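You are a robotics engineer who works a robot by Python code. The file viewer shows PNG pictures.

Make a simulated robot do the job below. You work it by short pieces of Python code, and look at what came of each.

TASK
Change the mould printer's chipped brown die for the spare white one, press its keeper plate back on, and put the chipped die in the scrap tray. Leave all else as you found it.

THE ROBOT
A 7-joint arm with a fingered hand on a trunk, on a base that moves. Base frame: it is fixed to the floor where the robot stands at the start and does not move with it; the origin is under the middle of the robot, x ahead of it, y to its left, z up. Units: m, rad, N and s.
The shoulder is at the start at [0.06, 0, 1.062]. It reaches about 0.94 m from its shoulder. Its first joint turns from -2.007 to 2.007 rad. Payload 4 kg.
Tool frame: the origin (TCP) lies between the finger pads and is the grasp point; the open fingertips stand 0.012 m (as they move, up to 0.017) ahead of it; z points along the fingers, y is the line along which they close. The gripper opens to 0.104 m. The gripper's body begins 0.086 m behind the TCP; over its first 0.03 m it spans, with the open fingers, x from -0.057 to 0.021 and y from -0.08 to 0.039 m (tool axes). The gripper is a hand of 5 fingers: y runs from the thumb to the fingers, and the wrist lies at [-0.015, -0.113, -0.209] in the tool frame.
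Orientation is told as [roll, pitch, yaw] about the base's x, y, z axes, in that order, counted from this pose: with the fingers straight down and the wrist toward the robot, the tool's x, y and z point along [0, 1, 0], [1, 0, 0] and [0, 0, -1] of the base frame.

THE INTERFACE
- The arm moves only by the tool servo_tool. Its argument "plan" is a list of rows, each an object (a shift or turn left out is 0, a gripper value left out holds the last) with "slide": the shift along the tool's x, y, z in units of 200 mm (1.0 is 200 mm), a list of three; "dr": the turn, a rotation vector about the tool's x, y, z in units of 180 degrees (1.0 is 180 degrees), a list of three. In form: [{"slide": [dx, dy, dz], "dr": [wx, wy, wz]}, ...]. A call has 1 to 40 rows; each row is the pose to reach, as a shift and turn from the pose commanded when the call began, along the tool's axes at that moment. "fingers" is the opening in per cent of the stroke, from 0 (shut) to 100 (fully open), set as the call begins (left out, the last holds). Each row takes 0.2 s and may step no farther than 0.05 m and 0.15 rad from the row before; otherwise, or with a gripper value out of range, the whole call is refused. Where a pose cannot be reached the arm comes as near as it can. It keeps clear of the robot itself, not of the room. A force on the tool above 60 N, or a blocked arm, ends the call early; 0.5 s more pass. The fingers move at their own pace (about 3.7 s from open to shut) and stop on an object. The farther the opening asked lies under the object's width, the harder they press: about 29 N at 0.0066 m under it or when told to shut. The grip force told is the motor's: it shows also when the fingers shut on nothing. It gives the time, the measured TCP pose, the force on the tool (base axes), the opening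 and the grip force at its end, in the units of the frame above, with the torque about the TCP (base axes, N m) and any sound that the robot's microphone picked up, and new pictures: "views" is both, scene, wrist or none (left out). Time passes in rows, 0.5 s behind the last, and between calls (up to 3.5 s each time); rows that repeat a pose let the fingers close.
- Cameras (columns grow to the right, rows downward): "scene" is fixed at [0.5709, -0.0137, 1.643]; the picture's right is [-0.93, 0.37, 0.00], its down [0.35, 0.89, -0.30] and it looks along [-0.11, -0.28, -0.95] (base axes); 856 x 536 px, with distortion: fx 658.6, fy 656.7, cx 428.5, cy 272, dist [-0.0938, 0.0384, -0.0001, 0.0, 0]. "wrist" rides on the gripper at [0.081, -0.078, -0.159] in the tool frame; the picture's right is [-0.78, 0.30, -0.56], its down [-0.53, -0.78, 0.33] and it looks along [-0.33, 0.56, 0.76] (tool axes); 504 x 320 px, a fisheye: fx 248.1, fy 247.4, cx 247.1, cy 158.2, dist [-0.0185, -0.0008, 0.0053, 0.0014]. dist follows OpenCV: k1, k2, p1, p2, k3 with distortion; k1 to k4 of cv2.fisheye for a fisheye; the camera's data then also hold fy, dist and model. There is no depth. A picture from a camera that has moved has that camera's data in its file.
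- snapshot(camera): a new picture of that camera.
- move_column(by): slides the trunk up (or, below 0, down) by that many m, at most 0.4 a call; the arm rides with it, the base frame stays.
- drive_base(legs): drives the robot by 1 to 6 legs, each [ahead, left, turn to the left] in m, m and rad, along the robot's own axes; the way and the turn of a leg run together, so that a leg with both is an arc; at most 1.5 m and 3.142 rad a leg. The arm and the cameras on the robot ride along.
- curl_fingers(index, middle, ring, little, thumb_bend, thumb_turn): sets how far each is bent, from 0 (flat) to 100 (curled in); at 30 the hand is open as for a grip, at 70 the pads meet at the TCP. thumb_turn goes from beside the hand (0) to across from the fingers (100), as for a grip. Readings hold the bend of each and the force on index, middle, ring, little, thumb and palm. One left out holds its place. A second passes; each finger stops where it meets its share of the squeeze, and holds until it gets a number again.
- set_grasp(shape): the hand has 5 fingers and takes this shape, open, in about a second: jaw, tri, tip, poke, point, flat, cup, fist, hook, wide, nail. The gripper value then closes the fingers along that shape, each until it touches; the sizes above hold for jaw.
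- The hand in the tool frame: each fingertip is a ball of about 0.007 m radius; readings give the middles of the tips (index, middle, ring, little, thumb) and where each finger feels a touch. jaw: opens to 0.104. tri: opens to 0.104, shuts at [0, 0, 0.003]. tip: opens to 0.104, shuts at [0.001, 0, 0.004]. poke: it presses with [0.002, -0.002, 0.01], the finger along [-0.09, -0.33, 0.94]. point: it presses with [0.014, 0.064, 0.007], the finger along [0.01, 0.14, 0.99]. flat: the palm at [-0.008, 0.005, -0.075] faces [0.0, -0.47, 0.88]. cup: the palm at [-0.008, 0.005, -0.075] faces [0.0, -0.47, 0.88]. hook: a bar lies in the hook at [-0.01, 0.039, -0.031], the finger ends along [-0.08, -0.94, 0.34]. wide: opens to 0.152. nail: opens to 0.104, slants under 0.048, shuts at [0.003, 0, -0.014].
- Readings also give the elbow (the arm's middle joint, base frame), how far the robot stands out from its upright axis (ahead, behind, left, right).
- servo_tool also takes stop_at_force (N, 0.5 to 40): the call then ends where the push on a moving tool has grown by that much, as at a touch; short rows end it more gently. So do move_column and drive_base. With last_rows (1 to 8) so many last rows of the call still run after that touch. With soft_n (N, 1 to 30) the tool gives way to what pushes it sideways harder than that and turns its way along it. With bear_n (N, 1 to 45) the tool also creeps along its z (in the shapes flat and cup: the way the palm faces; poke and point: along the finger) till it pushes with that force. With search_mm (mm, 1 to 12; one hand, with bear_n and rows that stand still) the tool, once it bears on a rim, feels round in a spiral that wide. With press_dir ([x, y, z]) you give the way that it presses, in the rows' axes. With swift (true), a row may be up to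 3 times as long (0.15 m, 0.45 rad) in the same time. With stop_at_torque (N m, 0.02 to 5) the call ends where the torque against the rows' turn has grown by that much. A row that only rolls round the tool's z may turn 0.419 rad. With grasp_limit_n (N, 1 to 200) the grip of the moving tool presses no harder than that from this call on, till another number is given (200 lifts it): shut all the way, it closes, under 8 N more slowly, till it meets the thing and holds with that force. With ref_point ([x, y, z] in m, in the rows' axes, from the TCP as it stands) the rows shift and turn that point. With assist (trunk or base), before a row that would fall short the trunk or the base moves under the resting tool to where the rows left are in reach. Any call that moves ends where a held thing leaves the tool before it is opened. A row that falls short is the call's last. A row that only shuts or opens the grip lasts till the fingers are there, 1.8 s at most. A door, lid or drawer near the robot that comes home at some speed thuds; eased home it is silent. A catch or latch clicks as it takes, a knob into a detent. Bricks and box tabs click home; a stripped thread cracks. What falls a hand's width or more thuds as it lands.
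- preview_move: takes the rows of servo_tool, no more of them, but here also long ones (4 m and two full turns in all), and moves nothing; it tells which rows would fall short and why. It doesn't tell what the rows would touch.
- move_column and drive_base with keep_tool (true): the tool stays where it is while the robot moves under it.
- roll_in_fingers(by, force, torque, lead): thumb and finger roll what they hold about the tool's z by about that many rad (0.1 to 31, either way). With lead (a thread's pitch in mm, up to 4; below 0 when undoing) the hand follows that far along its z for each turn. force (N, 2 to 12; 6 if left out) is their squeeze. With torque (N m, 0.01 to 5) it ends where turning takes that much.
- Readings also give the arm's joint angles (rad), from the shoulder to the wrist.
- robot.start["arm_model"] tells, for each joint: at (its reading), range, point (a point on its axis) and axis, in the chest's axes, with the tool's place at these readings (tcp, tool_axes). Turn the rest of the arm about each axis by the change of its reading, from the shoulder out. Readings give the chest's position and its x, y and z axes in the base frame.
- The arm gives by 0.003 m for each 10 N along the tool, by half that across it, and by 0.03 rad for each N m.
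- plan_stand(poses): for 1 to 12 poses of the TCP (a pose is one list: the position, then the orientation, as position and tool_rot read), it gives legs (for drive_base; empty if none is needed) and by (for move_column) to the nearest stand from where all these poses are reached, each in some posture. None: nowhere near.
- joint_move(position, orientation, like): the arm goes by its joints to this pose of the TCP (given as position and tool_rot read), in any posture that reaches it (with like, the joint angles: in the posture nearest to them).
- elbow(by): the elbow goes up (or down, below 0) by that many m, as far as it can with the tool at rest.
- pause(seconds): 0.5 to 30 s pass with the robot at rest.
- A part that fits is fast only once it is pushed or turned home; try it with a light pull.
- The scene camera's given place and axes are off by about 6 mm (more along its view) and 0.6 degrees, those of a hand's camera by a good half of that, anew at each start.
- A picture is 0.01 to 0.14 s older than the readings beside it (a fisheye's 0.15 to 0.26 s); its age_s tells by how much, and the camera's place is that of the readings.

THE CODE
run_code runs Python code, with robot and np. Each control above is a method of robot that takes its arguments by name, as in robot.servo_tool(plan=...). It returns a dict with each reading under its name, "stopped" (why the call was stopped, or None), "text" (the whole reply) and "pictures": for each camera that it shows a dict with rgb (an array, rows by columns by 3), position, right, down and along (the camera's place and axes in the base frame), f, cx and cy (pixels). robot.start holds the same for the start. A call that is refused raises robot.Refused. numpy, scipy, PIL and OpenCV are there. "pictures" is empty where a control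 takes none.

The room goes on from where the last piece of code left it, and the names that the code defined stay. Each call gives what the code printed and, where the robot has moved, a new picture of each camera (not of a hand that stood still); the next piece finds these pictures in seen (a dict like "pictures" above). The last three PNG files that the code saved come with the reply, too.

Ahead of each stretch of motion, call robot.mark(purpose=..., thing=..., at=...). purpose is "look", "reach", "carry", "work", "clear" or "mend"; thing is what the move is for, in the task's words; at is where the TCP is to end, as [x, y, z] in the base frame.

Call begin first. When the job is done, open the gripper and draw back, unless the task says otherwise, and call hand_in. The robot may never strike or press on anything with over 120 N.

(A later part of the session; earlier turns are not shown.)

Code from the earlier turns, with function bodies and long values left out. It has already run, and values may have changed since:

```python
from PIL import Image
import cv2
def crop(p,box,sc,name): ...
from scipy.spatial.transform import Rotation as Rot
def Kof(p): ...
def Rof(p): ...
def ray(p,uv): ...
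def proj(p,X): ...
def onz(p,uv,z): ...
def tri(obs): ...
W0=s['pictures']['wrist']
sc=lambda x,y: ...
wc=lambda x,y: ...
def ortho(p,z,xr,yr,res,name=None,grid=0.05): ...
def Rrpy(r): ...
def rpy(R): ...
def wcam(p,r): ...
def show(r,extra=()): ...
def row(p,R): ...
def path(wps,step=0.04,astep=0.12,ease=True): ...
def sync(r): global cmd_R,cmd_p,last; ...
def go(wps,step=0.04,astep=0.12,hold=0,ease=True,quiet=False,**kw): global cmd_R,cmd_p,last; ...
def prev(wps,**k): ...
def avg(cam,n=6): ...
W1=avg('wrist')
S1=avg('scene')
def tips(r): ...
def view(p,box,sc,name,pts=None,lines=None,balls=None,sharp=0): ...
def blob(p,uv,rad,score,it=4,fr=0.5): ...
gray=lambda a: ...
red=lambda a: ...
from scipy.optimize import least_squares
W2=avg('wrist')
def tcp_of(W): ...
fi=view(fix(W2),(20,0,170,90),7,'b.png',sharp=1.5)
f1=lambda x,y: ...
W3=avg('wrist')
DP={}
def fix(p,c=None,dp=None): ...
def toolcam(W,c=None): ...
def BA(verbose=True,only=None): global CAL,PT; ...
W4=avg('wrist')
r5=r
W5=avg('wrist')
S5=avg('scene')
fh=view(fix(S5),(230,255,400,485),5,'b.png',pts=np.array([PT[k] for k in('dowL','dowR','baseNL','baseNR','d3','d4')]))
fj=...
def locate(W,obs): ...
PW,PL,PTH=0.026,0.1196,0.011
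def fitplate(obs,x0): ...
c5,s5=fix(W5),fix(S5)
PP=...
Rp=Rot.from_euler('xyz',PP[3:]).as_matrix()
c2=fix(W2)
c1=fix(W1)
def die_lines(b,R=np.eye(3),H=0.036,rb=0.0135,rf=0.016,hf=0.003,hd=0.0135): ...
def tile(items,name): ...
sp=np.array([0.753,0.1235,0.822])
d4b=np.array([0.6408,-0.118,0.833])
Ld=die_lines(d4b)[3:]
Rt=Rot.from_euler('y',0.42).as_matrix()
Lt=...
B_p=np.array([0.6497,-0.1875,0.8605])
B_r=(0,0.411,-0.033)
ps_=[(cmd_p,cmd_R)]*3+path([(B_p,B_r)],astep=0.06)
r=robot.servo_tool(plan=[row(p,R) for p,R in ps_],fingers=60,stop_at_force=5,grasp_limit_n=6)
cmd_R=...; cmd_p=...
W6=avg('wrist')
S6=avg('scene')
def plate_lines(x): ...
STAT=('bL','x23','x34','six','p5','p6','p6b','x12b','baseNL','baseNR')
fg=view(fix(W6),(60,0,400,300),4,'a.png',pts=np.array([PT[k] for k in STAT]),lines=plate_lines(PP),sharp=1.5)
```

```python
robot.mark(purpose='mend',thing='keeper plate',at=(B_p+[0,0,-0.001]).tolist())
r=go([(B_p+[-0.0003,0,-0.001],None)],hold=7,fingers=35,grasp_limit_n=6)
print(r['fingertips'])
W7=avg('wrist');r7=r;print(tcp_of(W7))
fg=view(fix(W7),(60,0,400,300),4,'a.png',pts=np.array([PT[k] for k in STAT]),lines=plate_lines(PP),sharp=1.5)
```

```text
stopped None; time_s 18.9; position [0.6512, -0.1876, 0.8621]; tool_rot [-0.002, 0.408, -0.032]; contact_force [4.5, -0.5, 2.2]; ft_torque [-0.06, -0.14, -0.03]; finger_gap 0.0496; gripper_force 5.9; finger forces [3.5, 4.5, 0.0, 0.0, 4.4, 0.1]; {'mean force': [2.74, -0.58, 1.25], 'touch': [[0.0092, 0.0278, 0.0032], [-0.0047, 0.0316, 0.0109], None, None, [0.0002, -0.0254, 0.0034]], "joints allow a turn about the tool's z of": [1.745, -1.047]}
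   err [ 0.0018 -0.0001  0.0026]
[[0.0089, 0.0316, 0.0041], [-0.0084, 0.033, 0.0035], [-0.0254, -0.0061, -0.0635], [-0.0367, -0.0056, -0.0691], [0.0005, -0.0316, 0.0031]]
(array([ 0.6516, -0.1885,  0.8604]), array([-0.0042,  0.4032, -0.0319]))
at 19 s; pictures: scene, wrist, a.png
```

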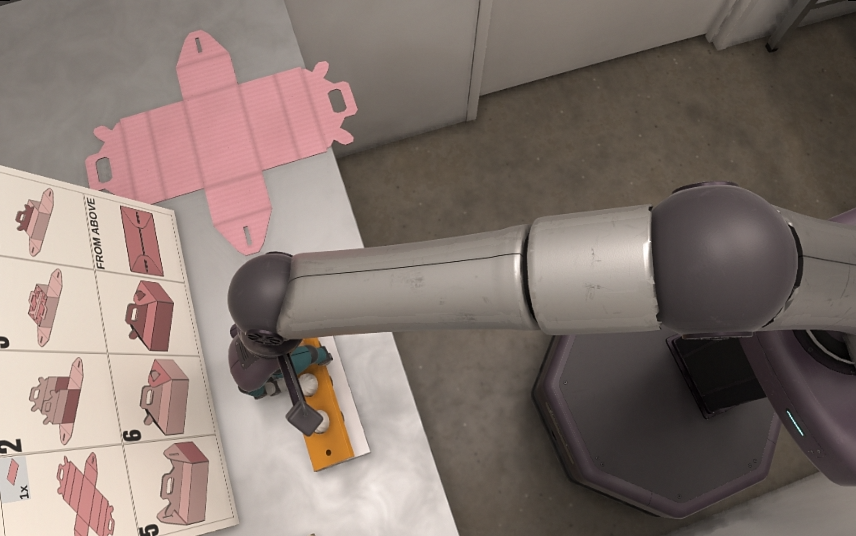

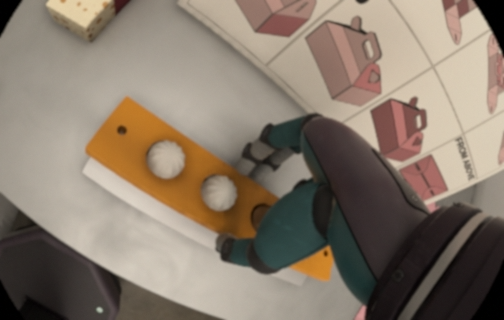

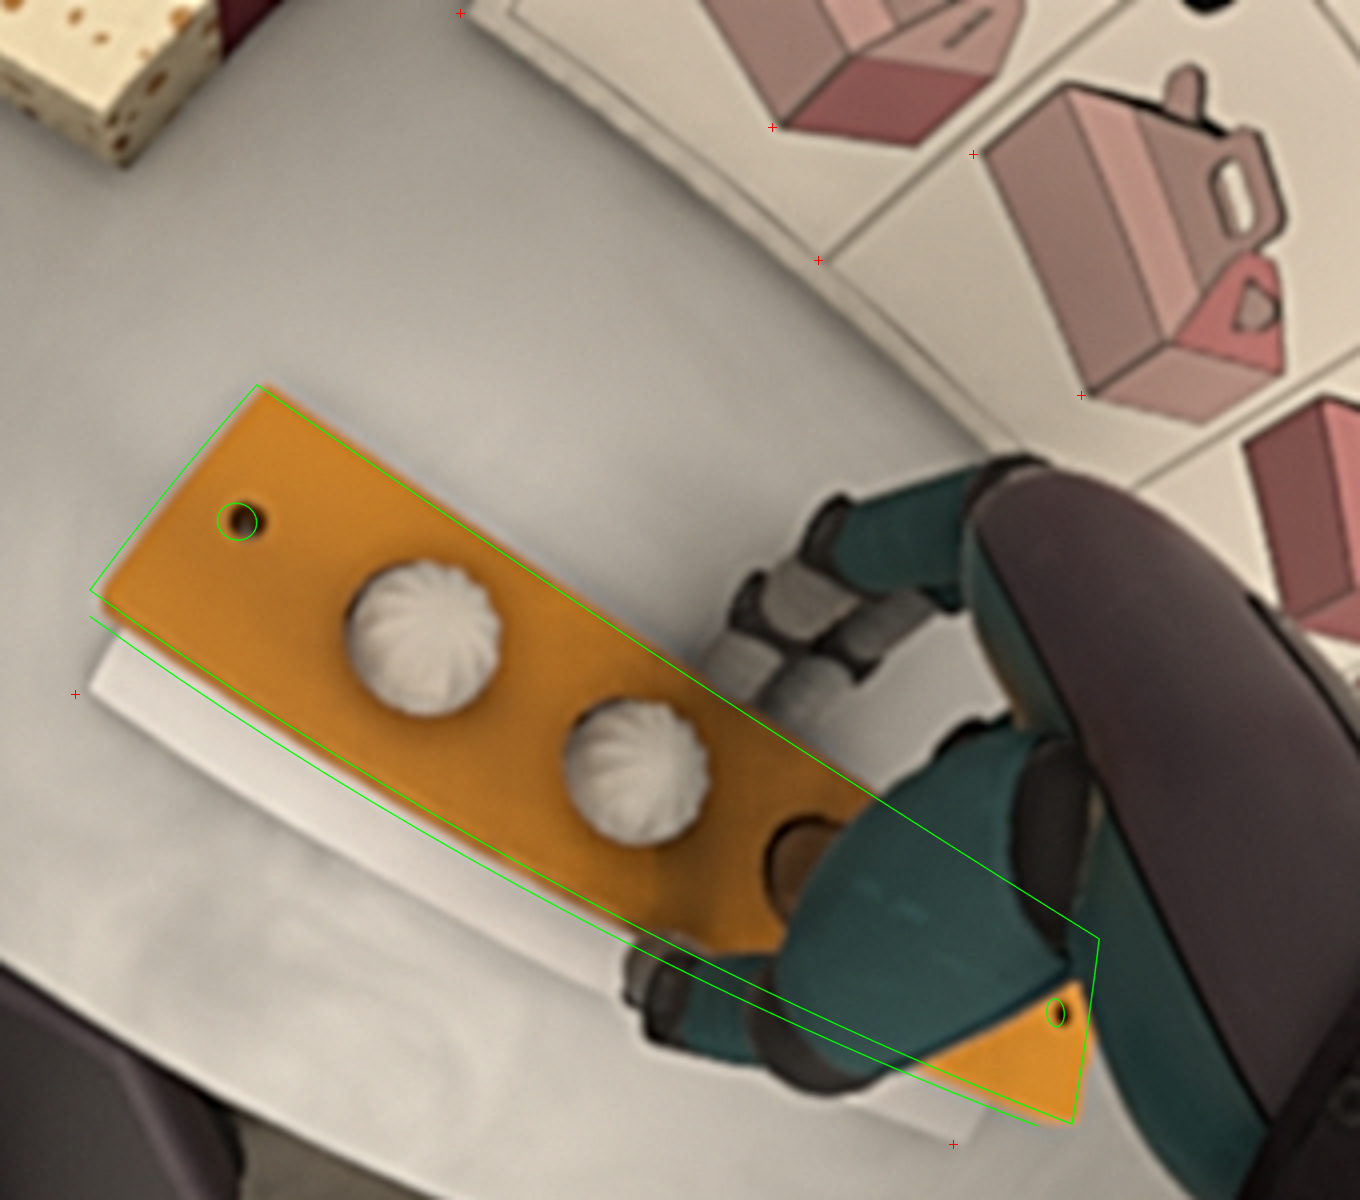

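```python
from scipy.ndimage import map_coordinates as mc
def samp(a,u): return mc(a,[u[...,1],u[...,0]],order=1,mode='nearest')
HM=np.zeros((320,504),np.uint8)
cv2.fillPoly(HM,[np.array([(228,160),(248,130),(266,115),(315,106),(350,120),(400,160),(430,200),(470,195),(504,210),(504,320),(360,320),(335,275),(326,250),(275,272),(255,281),(205,272),(203,240),(222,226),(250,226),(262,205),(228,195)])],1)
bp=np.array([PT[k] for k in('bL','bR','x23','x34','six','p5','p6','p6b','x12b','r1','r2','r3','icon','five')]);bc=bp.mean(0);bn=np.linalg.svd(bp-bc)[2][2]
def hp(a,s1=1.0):
    g=np.log(a.astype(np.float32).mean(2)+10);return cv2.GaussianBlur(g,(0,0),s1)-cv2.GaussianBlur(g,(0,0),s1*2.5)
def rays(p,U):
    n=cv2.fisheye.undistortPoints(np.array(U,float).reshape(-1,1,2),Kof(p),np.array(p['dist'],float)).reshape(-1,2)
    return np.c_[n,np.ones(len(n))]@Rof(p).T
m=np.zeros((320,504),np.uint8);cv2.fillPoly(m,[np.array([fj(60,150),fj(190,10),fj(1050,10),fj(1200,350),fj(990,580),fj(640,370),fj(460,440)]).astype(np.int32)],1)
h5=hp(W5['rgb']);gm=np.hypot(*np.gradient(h5));vv,uu=np.nonzero((m>0)&(cv2.dilate(HM,np.ones((7,7)))==0)&(gm>0.008))
D=rays(c5,np.c_[uu,vv]);BX=c5['position']+D*(((bc-c5['position'])@bn)/(D@bn))[:,None];BV=h5[vv,uu]
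# base near top edge, as seen in W5
def edge_pts(c,X,T,inside,f,ok,rng=4):
    u=proj(c,X);t=proj(c,X+T*.001)-u;t/=np.linalg.norm(t,axis=1)[:,None];n=np.c_[-t[:,1],t[:,0]]
    n*=-np.sign(((proj(c,X+inside*.001)-u)*n).sum(1))[:,None]
    ss=np.arange(-rng,rng+.01,.25);U=u[:,None]+n[:,None]*ss[None,:,None]
    a=c['rgb'].astype(float);C=np.stack([samp(a[...,k],U) for k in range(3)],-1);V=f(C);out=[]
    H,Wd=a.shape[:2]
    for i in range(len(X)):
        if not(5<u[i,0]<Wd-5 and 5<u[i,1]<H-5): continue
        if c['model']=='fisheye' and HM[int(u[i,1]),int(u[i,0])]: continue
        if not ok(C[i,0],C[i,-1]): continue
        v=(V[i]-V[i,-1])/(V[i,0]-V[i,-1]);j=np.nonzero(v>.5)[0][-1]
        out.append((i,u[i]+n[i]*(ss[j]+.25*(v[j]-.5)/(v[j]-v[j+1])),n[i]))
    return out
def autoloc(W,obs={},quiet=False):
    dp=np.zeros(6);HD=cv2.dilate(HM,np.ones((11,11)))
    for s1 in (2.5,1.0):
        h=hp(W['rgb'],s1);bv=hp(W5['rgb'],s1)[vv,uu];u=proj(fix(W,None,dp),BX)
        k=(u[:,0]>30)&(u[:,0]<470)&(u[:,1]>6)&(u[:,1]<310);k[k]=HD[u[k,1].astype(int),u[k,0].astype(int)]==0
        def res(dp):
            c=fix(W,None,dp)
            return np.concatenate([dp/np.array([.0015]*3+[.003]*3),(samp(h,proj(c,BX[k]))-bv[k])/.06]+[(proj(c,PT[n])[0]-u_)/.4 for n,u_ in obs.items()])
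        dp=least_squares(res,dp,x_scale=.002,diff_step=None,jac=lambda x:np.array([(res(x+e*2e-4)-res(x-e*2e-4))/4e-4 for e in np.eye(6)]).T).x
    DP[id(W)]=dp
    if not quiet: print('dp',dp,'n',k.sum(),'true tcp',tcp_of(W)[0]+dp[:3],tcp_of(W)[1]+dp[3:])
    return fix(W)
org=lambda C:C[...,0]-C[...,2]
def okp(a,b): return (a[0]-a[2])/a[0]>.5 and a[0]>70 and (b[0]-b[2])/b[0]<.25 and b[1]>85
def autoplate(cams,x0,holes=True,prior=None):
    x=np.array(x0,float);hs=np.array([PW,PL,PTH/2]);ce=np.array([0,0,-PTH/2])
    for it in range(5):
        R=Rot.from_euler('xyz',x[3:]).as_matrix();E=[];Hs=[]
        for c in cams:
            cl=R.T@(c['position']-x[:3])-ce
            for ax in(0,1):
                o=1-ax
                for s1 in(-1,1):
                    for s2 in(-1,1):
                        if (s1*cl[o]>hs[o])==(s2*cl[2]>hs[2]): continue
                        N=50 if ax==1 else 14;M=np.zeros((N,3));M[:,ax]=np.linspace(-hs[ax]+.004,hs[ax]-.004,N);M[:,o]=s1*hs[o];M[:,2]=s2*hs[2];M+=ce
                        e=edge_pts(c,x[:3]+M@R.T,R[:,ax],-s1*R[:,o]-s2*R[:,2],org,okp,(7 if it<2 else 4) if c['model']=='fisheye' else (5 if it<2 else 2.5))
                        if e: E.append((c,M[[i for i,_,_ in e]],np.array([u for _,u,_ in e]),np.array([n for _,_,n in e])))
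            if holes and it>=2:
                for y in(-.1058,.1058):
                    u=proj(c,x[:3]+R@[0,y,0])[0]
                    if not(8<u[0]<c['rgb'].shape[1]-8 and 8<u[1]<c['rgb'].shape[0]-8): continue
                    t=np.linspace(0,2*np.pi,16);ring=proj(c,x[:3]+np.c_[.007*np.cos(t),y+.007*np.sin(t),0*t]@R.T)
                    if samp(org(c['rgb'].astype(float)),ring).min()<80: continue
                    Hs.append((c,np.array([0,y,0]),blob(c,u,np.linalg.norm(ring-u,axis=1).mean(),lambda a:-org(a))))
        def res(x):
            R=Rot.from_euler('xyz',x[3:]).as_matrix()
            return np.concatenate([((proj(c,x[:3]+M@R.T)-U)*Nn).sum(1) for c,M,U,Nn in E]+[2*(proj(c,x[:3]+R@m_)[0]-u) for c,m_,u in Hs]+[(x-x0)/(np.array([.02]*3+[.3]*3) if prior is None else prior)])
        S=least_squares(res,x,x_scale=.01,loss='cauchy',f_scale=1.5 if it<2 else .4);x=S.x
    print('plate',x,'n',len(S.fun),len(Hs),'med',np.median(abs(S.fun)).round(2),'sd',.3*np.sqrt(np.diag(np.linalg.inv(S.jac.T@S.jac))))
    return x
c3=autoloc(W3);c4=autoloc(W4);c6=autoloc(W6);c7=autoloc(W7,{'baseNL':fg(86,690),'baseNR':fg(962,1144)});c2=autoloc(W2)
P0=autoplate([fix(S1),c2,c3,c4,fix(W1)],[.639,-.187,.85,0,0,-.033])
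autoplate([c4],P0)
autoplate([c5,s5],PP);autoplate([c6,fix(S6)],PP)
S7=avg('scene');P7=autoplate([c7,fix(S7)],PP)
fg=view(c7,(60,60,360,300),4,'a.png',pts=np.array([PT[k] for k in STAT]),lines=plate_lines(P7),sharp=1.5)
tile([(fix(S6),(0.645,-0.11,0.855),50,7,{}),(fix(S7),(0.645,-0.11,0.855),50,7,{})],'b.png')
```

```text
dp [ 0.0013  0.0001  0.      0.0017 -0.0034  0.0014] n 13427 true tcp [ 0.6378 -0.1863  0.8495] [ 0.0015 -0.0072 -0.0373]
dp [ 0.0003  0.0005 -0.001   0.0027 -0.0039  0.001 ] n 13795 true tcp [ 0.6397 -0.1867  0.8498] [ 0.0043 -0.0219 -0.0283]
dp [-0.0005  0.0011 -0.0012  0.0002 -0.0042 -0.001 ] n 8139 true tcp [ 0.6491 -0.1861  0.8599] [-0.0011  0.4051 -0.0304]
dp [-0.0015  0.0022 -0.001   0.0034 -0.0007  0.0005] n 8183 true tcp [ 0.6501 -0.1864  0.8594] [-0.0008  0.4025 -0.0314]
dp [-0.0009  0.0003 -0.0003  0.0024 -0.0012  0.0039] n 14057 true tcp [ 0.6417 -0.1863  0.8911] [-0.0002 -0.0052 -0.0257]
plate [ 0.6409 -0.1874  0.8515  0.0094  0.1927 -0.0294] n 389 6 med 0.2 sd [0.0001 0.0001 0.0002 0.0021 0.0033 0.0011]
plate [ 0.6446 -0.1847  0.8407  0.0034  0.0023 -0.0327] n 71 1 med 0.06 sd [0.0002 0.0002 0.0007 0.0062 0.0125 0.0025]
plate [ 0.6501 -0.1878  0.8597  0.006   0.4887 -0.03  ] n 138 3 med 0.12 sd [0.0001 0.0001 0.0002 0.0025 0.0036 0.0018]
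plate [ 0.6501 -0.1873  0.8584  0.0175  0.519  -0.0271] n 127 2 med 0.15 sd [0.     0.0001 0.0002 0.0042 0.0055 0.0021]
plate [ 0.6501 -0.1876  0.8584  0.0192  0.5098 -0.0257] n 129 2 med 0.15 sd [0.     0.0001 0.0002 0.0032 0.0049 0.0016]
at 19 s; pictures: a.png, t.png, b.png
```

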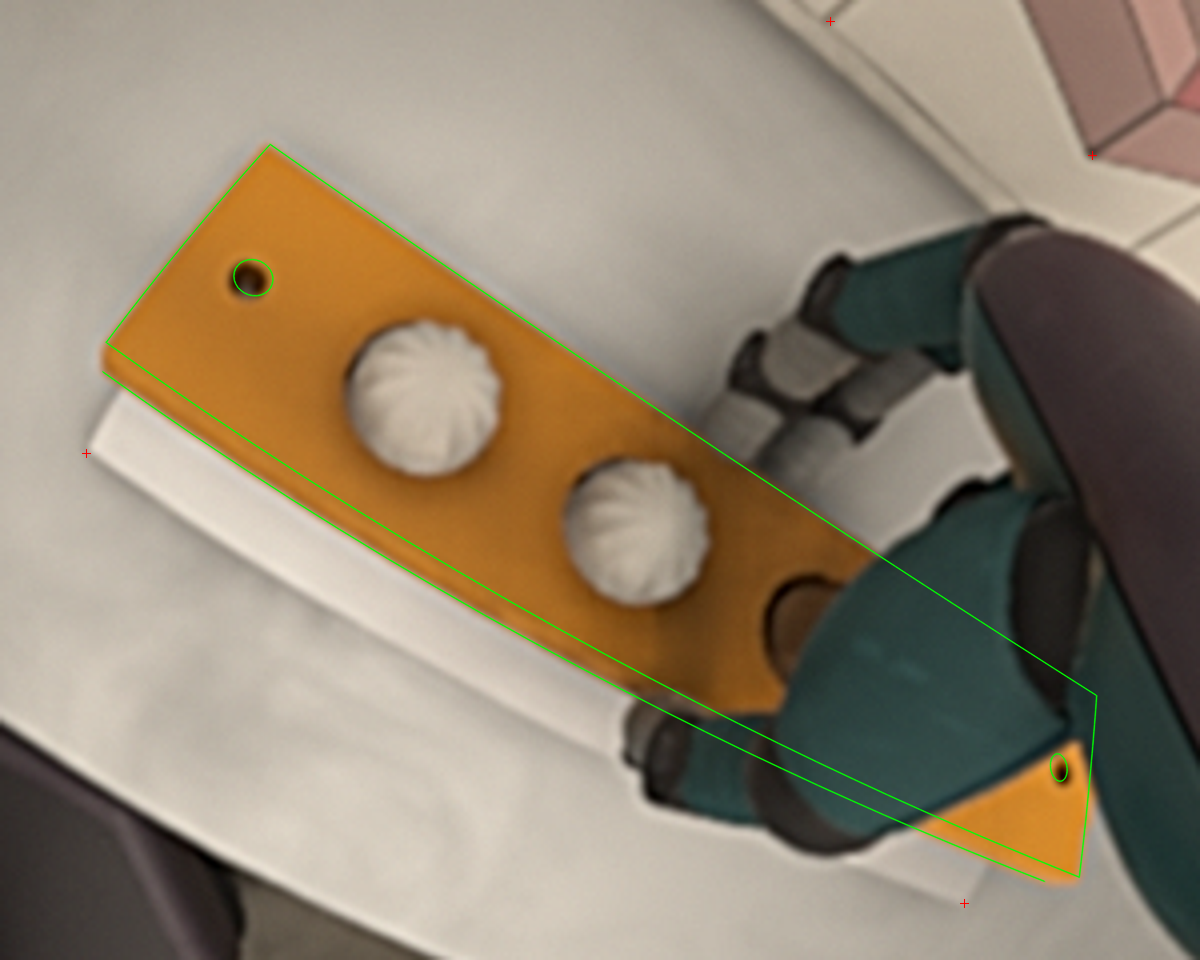

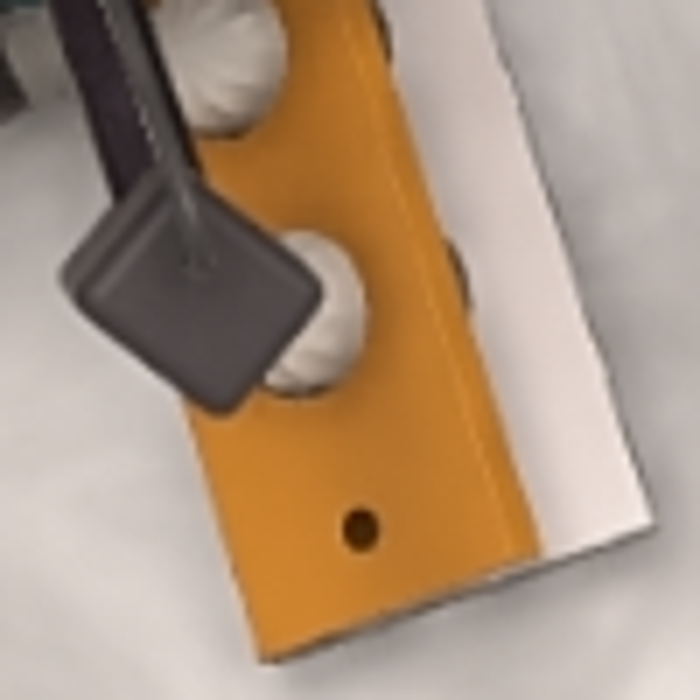

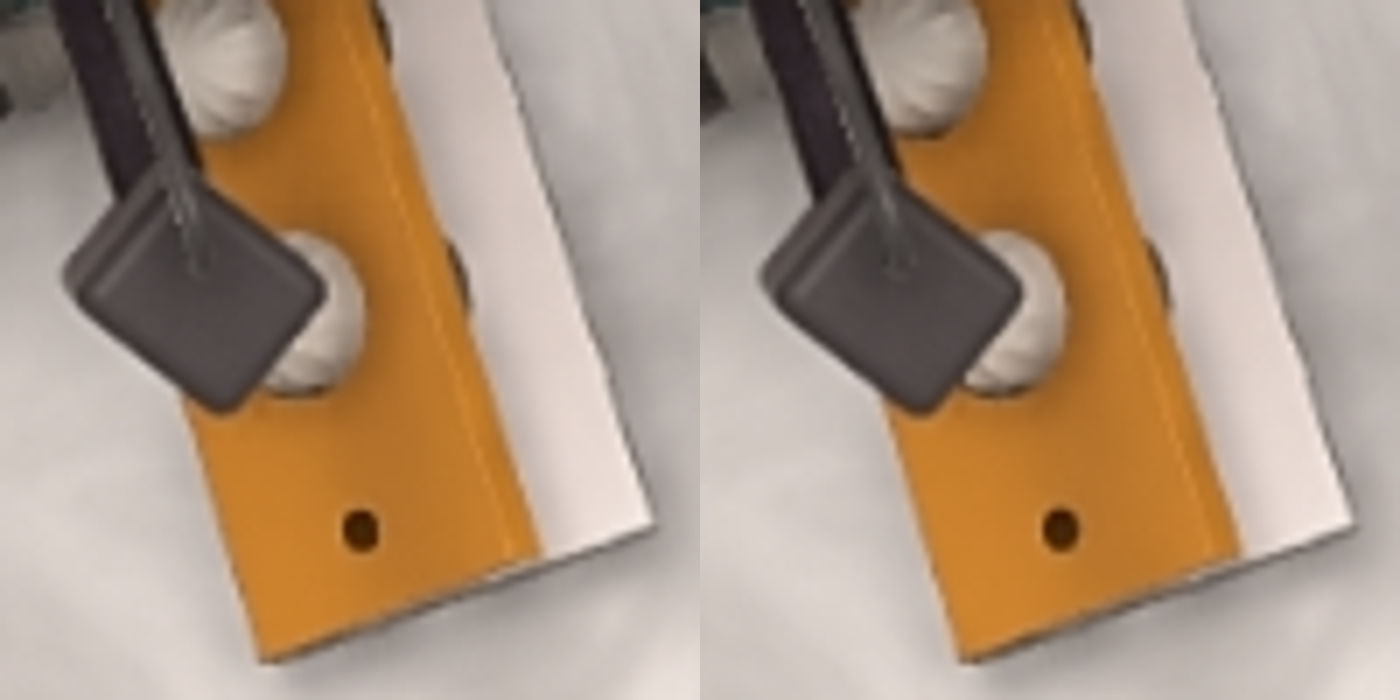

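```python
robot.mark(purpose='mend',thing='keeper plate',at=[0.6386,-0.1872,0.862])
r=go([((0.6462,-0.1874,0.8615),(0,0.29,-0.033)),((0.6386,-0.1872,0.862),(0,-0.045,-0.033))],astep=0.04,stop_at_force=8)
print(r['fingertips'])
W8=avg('wrist');S8=avg('scene');r8=r;c8=autoloc(W8)
fg=view(c8,(60,60,360,300),4,'a.png',pts=np.array([PT[k] for k in STAT+('d3','d4','dowL','dowR')]),lines=plate_lines([.639,-.187,.862,0,0,-.033]),sharp=1.5)
fh=view(fix(S8),(230,255,400,485),5,'b.png',pts=np.array([PT[k] for k in('dowL','dowR','baseNL','baseNR','d3','d4')]),lines=plate_lines([.639,-.187,.862,0,0,-.033]))
```

```text
stopped None; time_s 22.1; position [0.6394, -0.1882, 0.8629]; tool_rot [-0.004, -0.046, -0.038]; contact_force [0.0, 0.5, -1.8]; ft_torque [-0.01, 0.02, -0.03]; finger_gap 0.0482; gripper_force 5.8; finger forces [3.0, 2.6, 0.0, 0.0, 5.2, 0.1]; {'touch': [[0.0083, 0.0269, 0.0033], [-0.008, 0.0261, 0.004], None, None, [0.001, -0.026, 0.0026]], "joints allow a turn about the tool's z of": [2.793, -2.094]}
   err [ 0.0008 -0.001   0.0009]
[[0.0092, 0.0317, 0.0037], [-0.0085, 0.0321, 0.0035], [-0.0253, -0.004, -0.0649], [-0.0366, -0.0063, -0.071], [0.0013, -0.0321, 0.0028]]
dp [-0.0001  0.0001 -0.0009  0.0046 -0.0011  0.0022] n 14768 true tcp [ 0.6391 -0.1868  0.8606] [-0.0012 -0.0485 -0.035 ]
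at 22 s; pictures: scene, wrist, a.png, b.png
```

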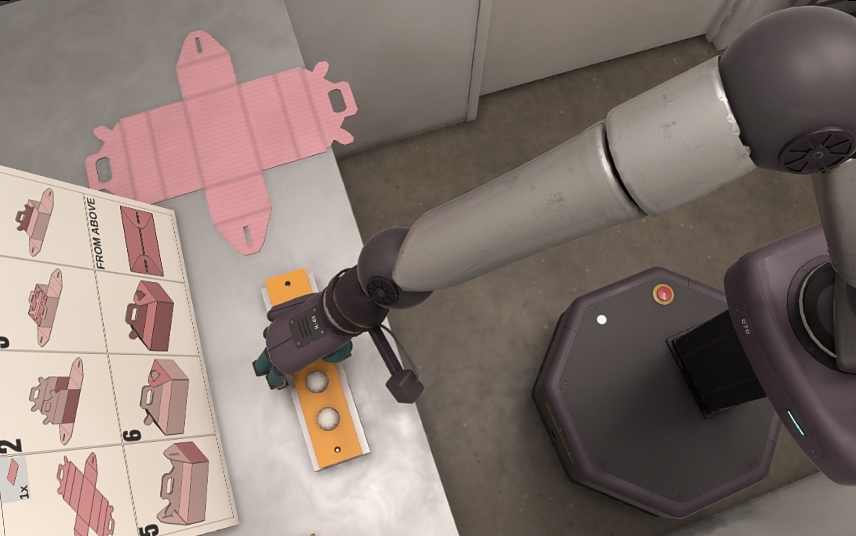

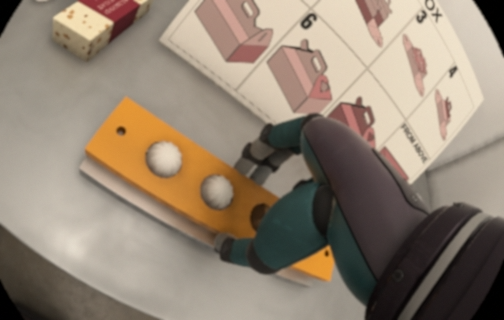

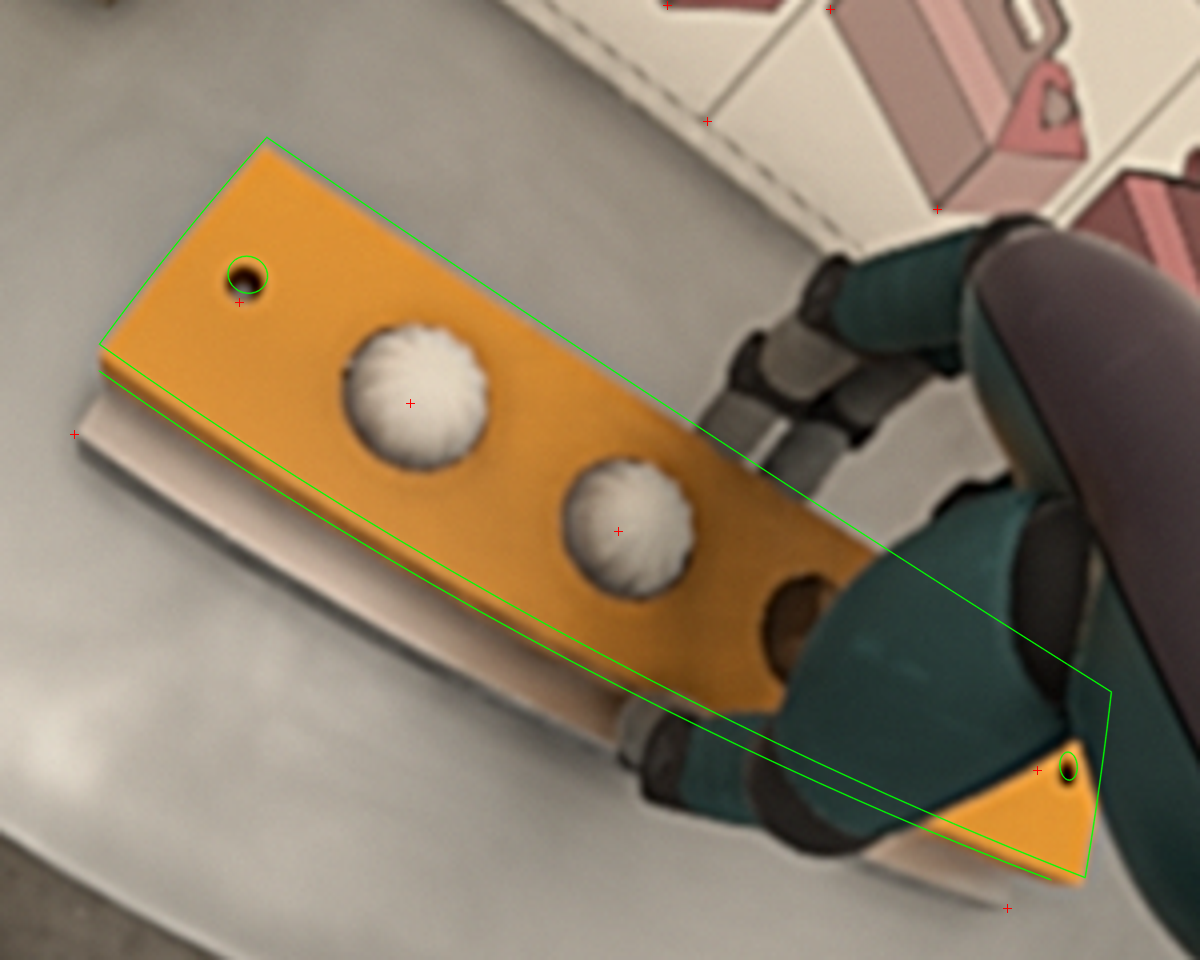

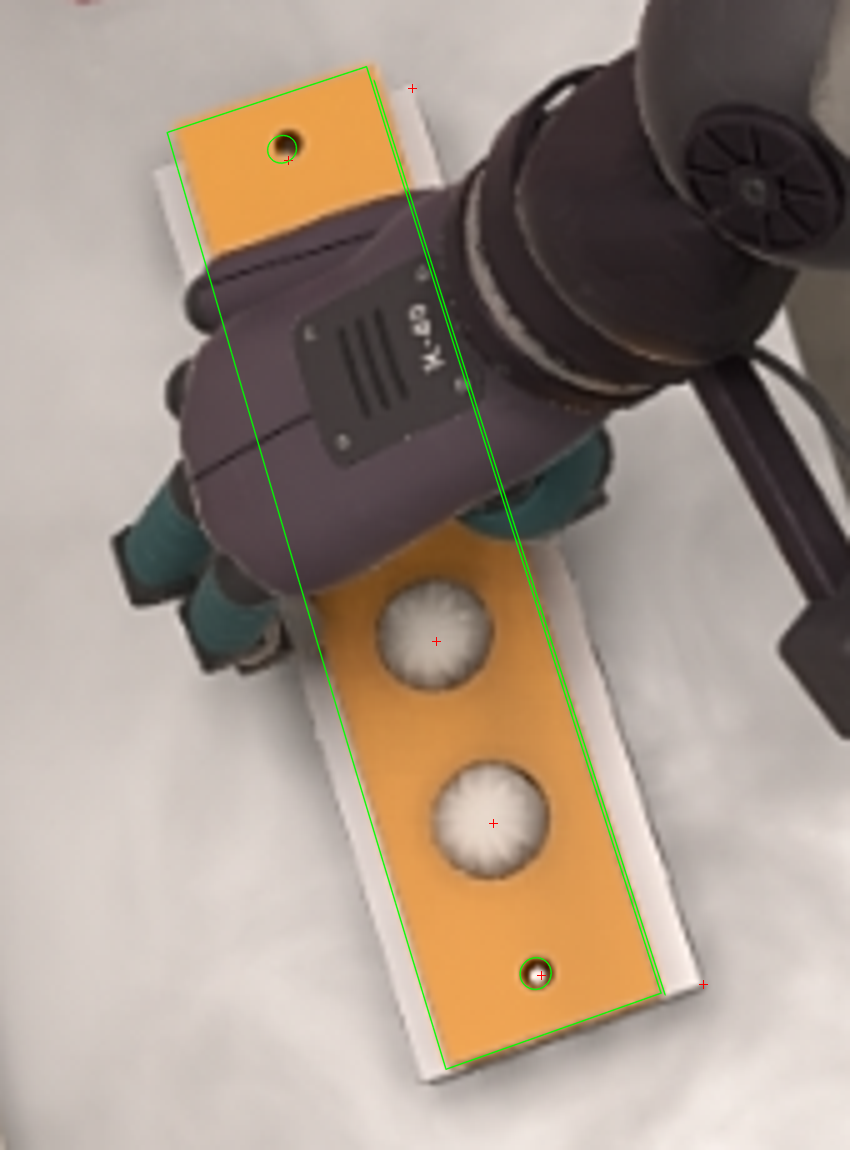

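```python
robot.mark(purpose='carry',thing='keeper plate',at=[0.639,-0.187,0.905])
r=go([((0.639,-0.187,0.905),None)],step=0.005,stop_at_force=5)
print(r['fingertips'])
W9=avg('wrist');S9=avg('scene');r9=r;c9=autoloc(W9)
fg=view(c9,(60,60,360,300),4,'a.png',pts=np.array([PT[k] for k in STAT+('d3','d4','dowL','dowR')]),lines=plate_lines([.639,-.187,.904,0,0,-.033]),sharp=1.5)
fh=view(fix(S9),(230,245,400,485),5,'b.png',pts=np.array([PT[k] for k in('dowL','dowR','baseNL','baseNR','d3','d4')]),lines=plate_lines([.639,-.187,.904,0,0,-.033]))
ortho(fix(W1),0.822,(0.45,1.05),(-0.35,0.45),0.0008,'c.png',0.05)
```

```text
stopped None; time_s 24.8; position [0.6378, -0.1887, 0.9035]; tool_rot [-0.003, -0.044, -0.035]; contact_force [0.2, 0.6, -1.4]; ft_torque [0.02, 0.01, -0.02]; finger_gap 0.0481; gripper_force 6.2; finger forces [2.9, 2.3, 0.0, 0.0, 5.3, 0.0]; {'touch': [[0.0094, 0.0264, 0.0036], [-0.0085, 0.0267, 0.005], None, None, [0.0008, -0.0259, 0.0027]], "joints allow a turn about the tool's z of": [2.793, -2.094]}
   err [-0.0012 -0.0017 -0.0015]
[[0.009, 0.0313, 0.0044], [-0.0085, 0.0321, 0.0035], [-0.0253, -0.004, -0.0649], [-0.0366, -0.0063, -0.071], [-0.0005, -0.0322, 0.0031]]
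dp [-0.0004  0.0004 -0.0019  0.003  -0.0037  0.0004] n 13424 true tcp [ 0.6381 -0.187   0.9031] [-0.0017 -0.051  -0.0332]
at 25 s; pictures: scene, wrist, a.png, b.png, c.png
```

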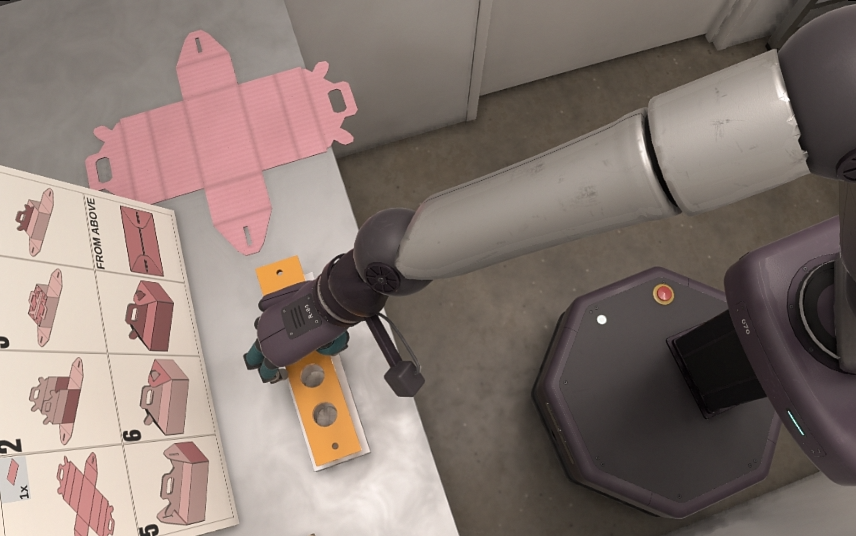

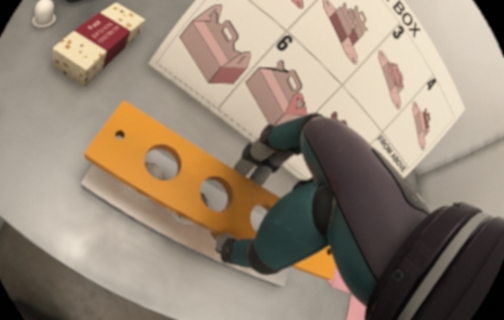

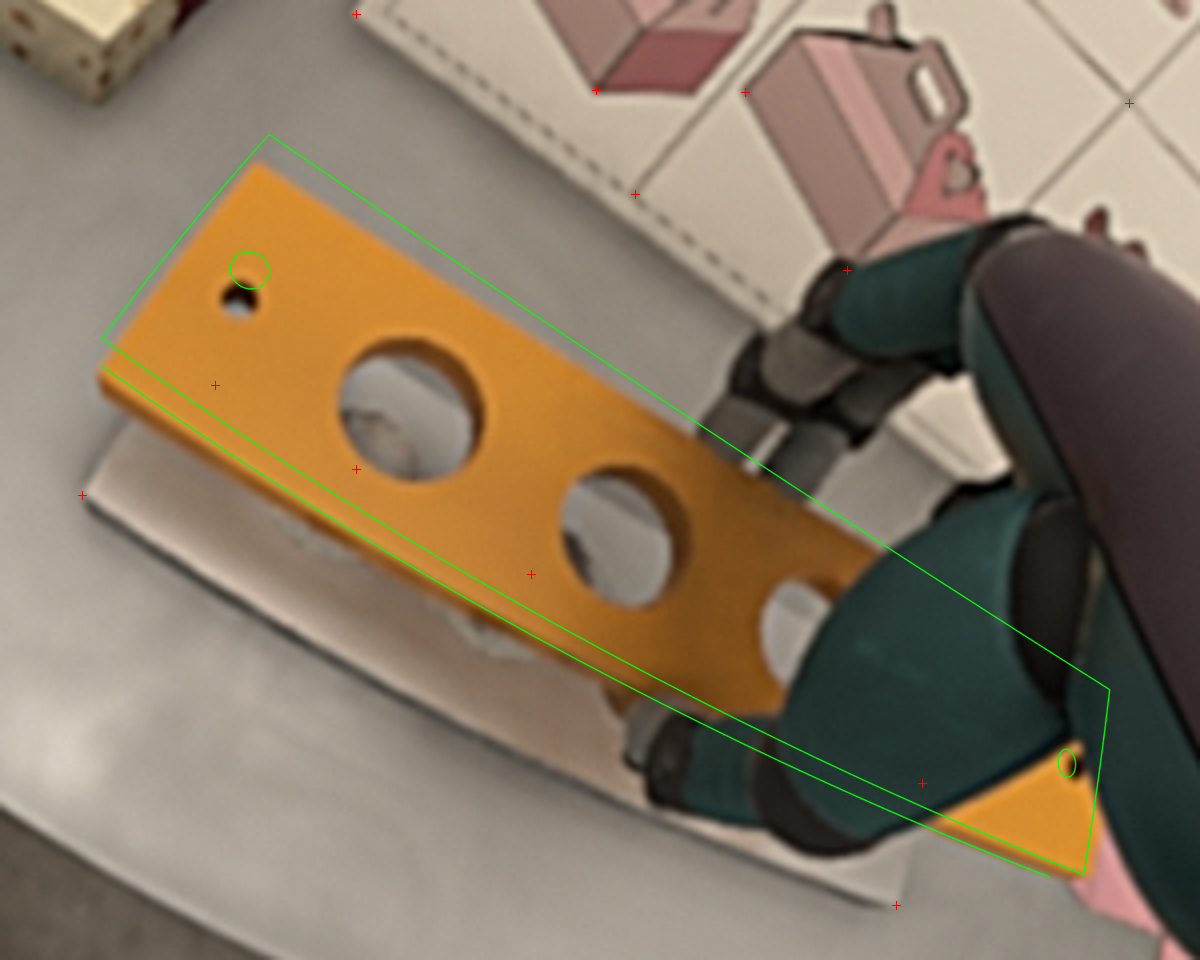

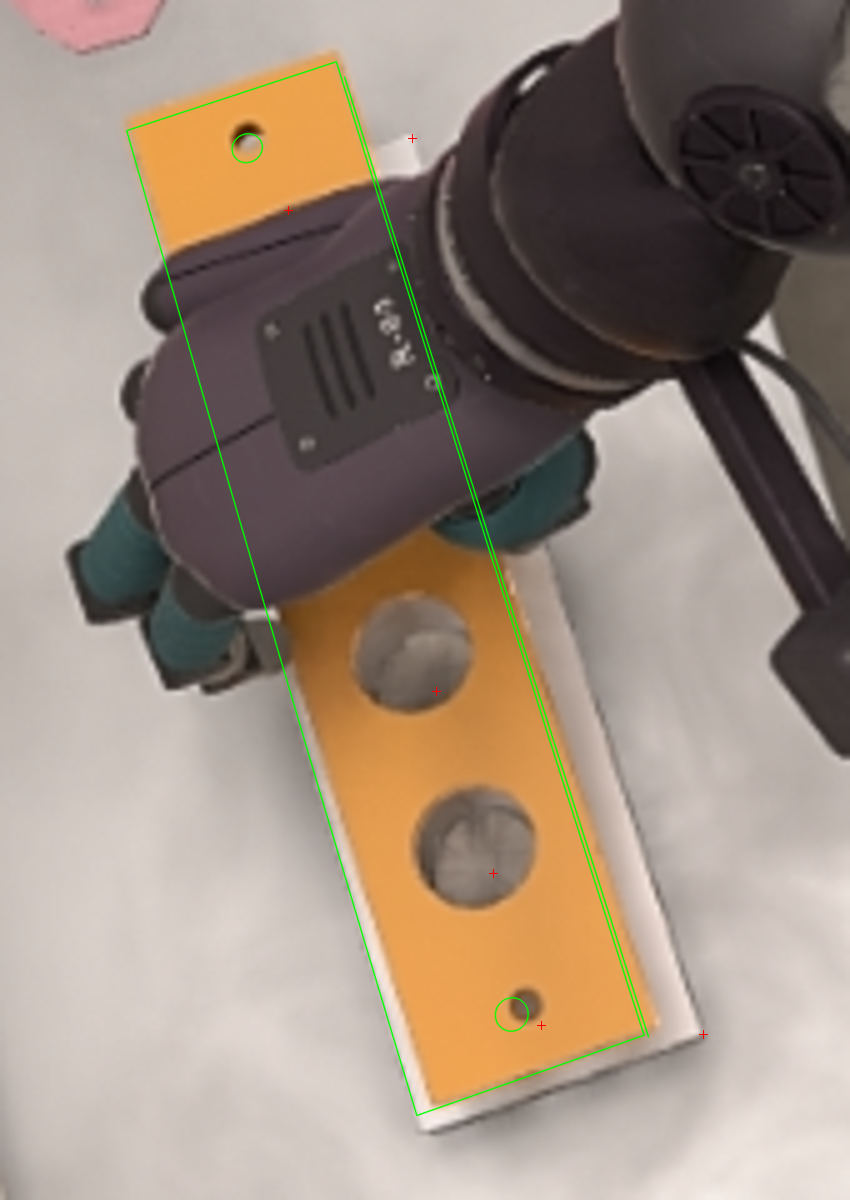

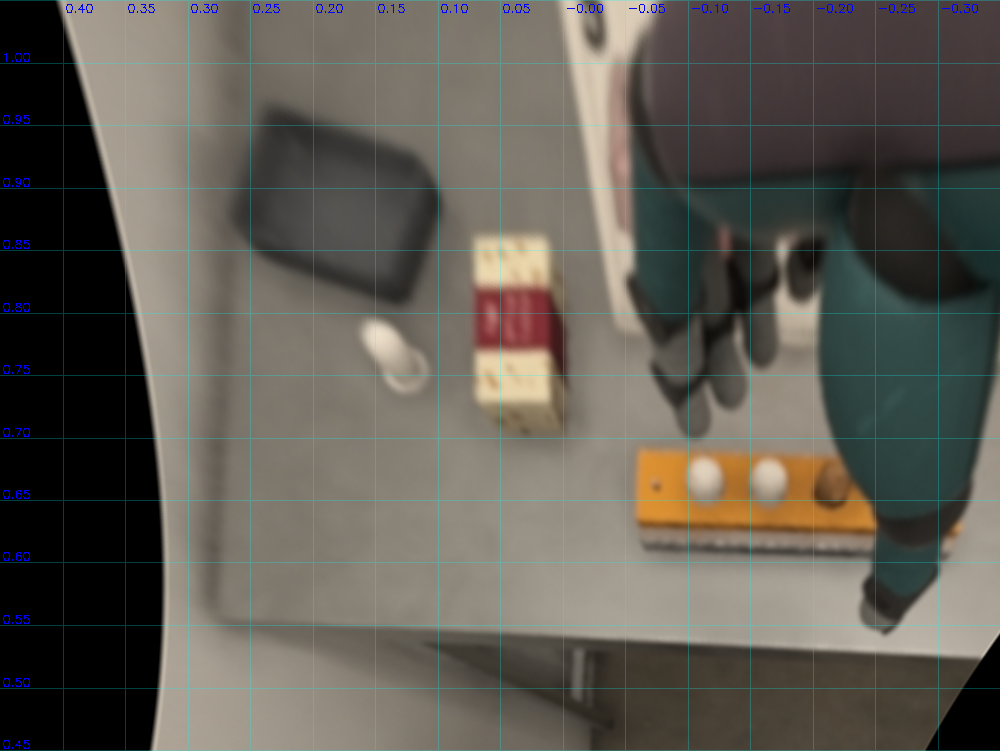

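```python
robot.mark(purpose='carry',thing='keeper plate',at=[0.62,0.085,0.833])
r=go([((0.625,0.04,0.908),(0.025,-0.045,-0.033)),((0.62,0.085,0.88),(0.03,-0.045,-0.033)),((0.62,0.085,0.852),None)],step=0.025)
W10=avg('wrist',3);S10=avg('scene',4);r10=r
if not r['stopped']:
    r=go([((0.62,0.085,0.826),None)],step=0.003,stop_at_force=2.5)
    print(r['fingertips'])
W11=avg('wrist');S11=avg('scene');r11=r;print(tcp_of(W11))
fh=view(fix(S11),(230,255,410,536),4.5,'b.png',pts=np.array([PT[k] for k in('dowL','dowR','baseNL','baseNR','d1','d3','d4')]))
fg=view(fix(W10),(0,0,504,320),2.8,'a.png',sharp=1.5)
```

```text
stopped None; time_s 28.0; position [0.6188, 0.0838, 0.8525]; tool_rot [0.03, -0.043, -0.038]; contact_force [-0.3, -0.4, -1.2]; ft_torque [0.0, -0.03, 0.01]; finger_gap 0.048; gripper_force 5.6; finger forces [2.9, 2.7, 0.0, 0.1, 5.6, 0.1]; {'touch': [[0.0096, 0.0256, 0.0045], [-0.008, 0.0253, 0.0037], None, None, [0.0001, -0.0253, 0.0029]], "joints allow a turn about the tool's z of": [2.967, -3.491]}
   err [-0.0012 -0.0012  0.0005]
stopped stopped in row 10: the force on the tool changed by as much as was asked; the commanded pose now lies on the row's line, as far along as the tool got; time_s 30.4; position [0.6189, 0.0857, 0.8332]; tool_rot [0.031, -0.042, -0.038]; contact_force [0.3, -0.6, -0.8]; ft_torque [0.0, 0.04, 0.01]; finger_gap 0.0484; gripper_force 6.0; finger forces [3.0, 2.4, 0.0, 0.0, 6.2, 0.0]; {'touch': [[0.0078, 0.0264, 0.0042], [-0.0082, 0.0264, 0.0034], None, None, [0.001, -0.0272, 0.004]], "joints allow a turn about the tool's z of": [2.967, -3.491], 'stopped in row 10': "the force on the tool changed by as much as was asked; the commanded pose now lies on the row's line, as far along as the tool got"}
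   err [0. 0. 0.]
[[0.009, 0.0313, 0.0044], [-0.0081, 0.031, 0.0044], [-0.0253, -0.004, -0.0649], [-0.0366, -0.0063, -0.071], [-0.0005, -0.0322, 0.0031]]
(array([0.6199, 0.0866, 0.8326]), array([ 0.0309, -0.0467, -0.0374]))
at 30 s; pictures: scene, wrist, b.png, a.png
```

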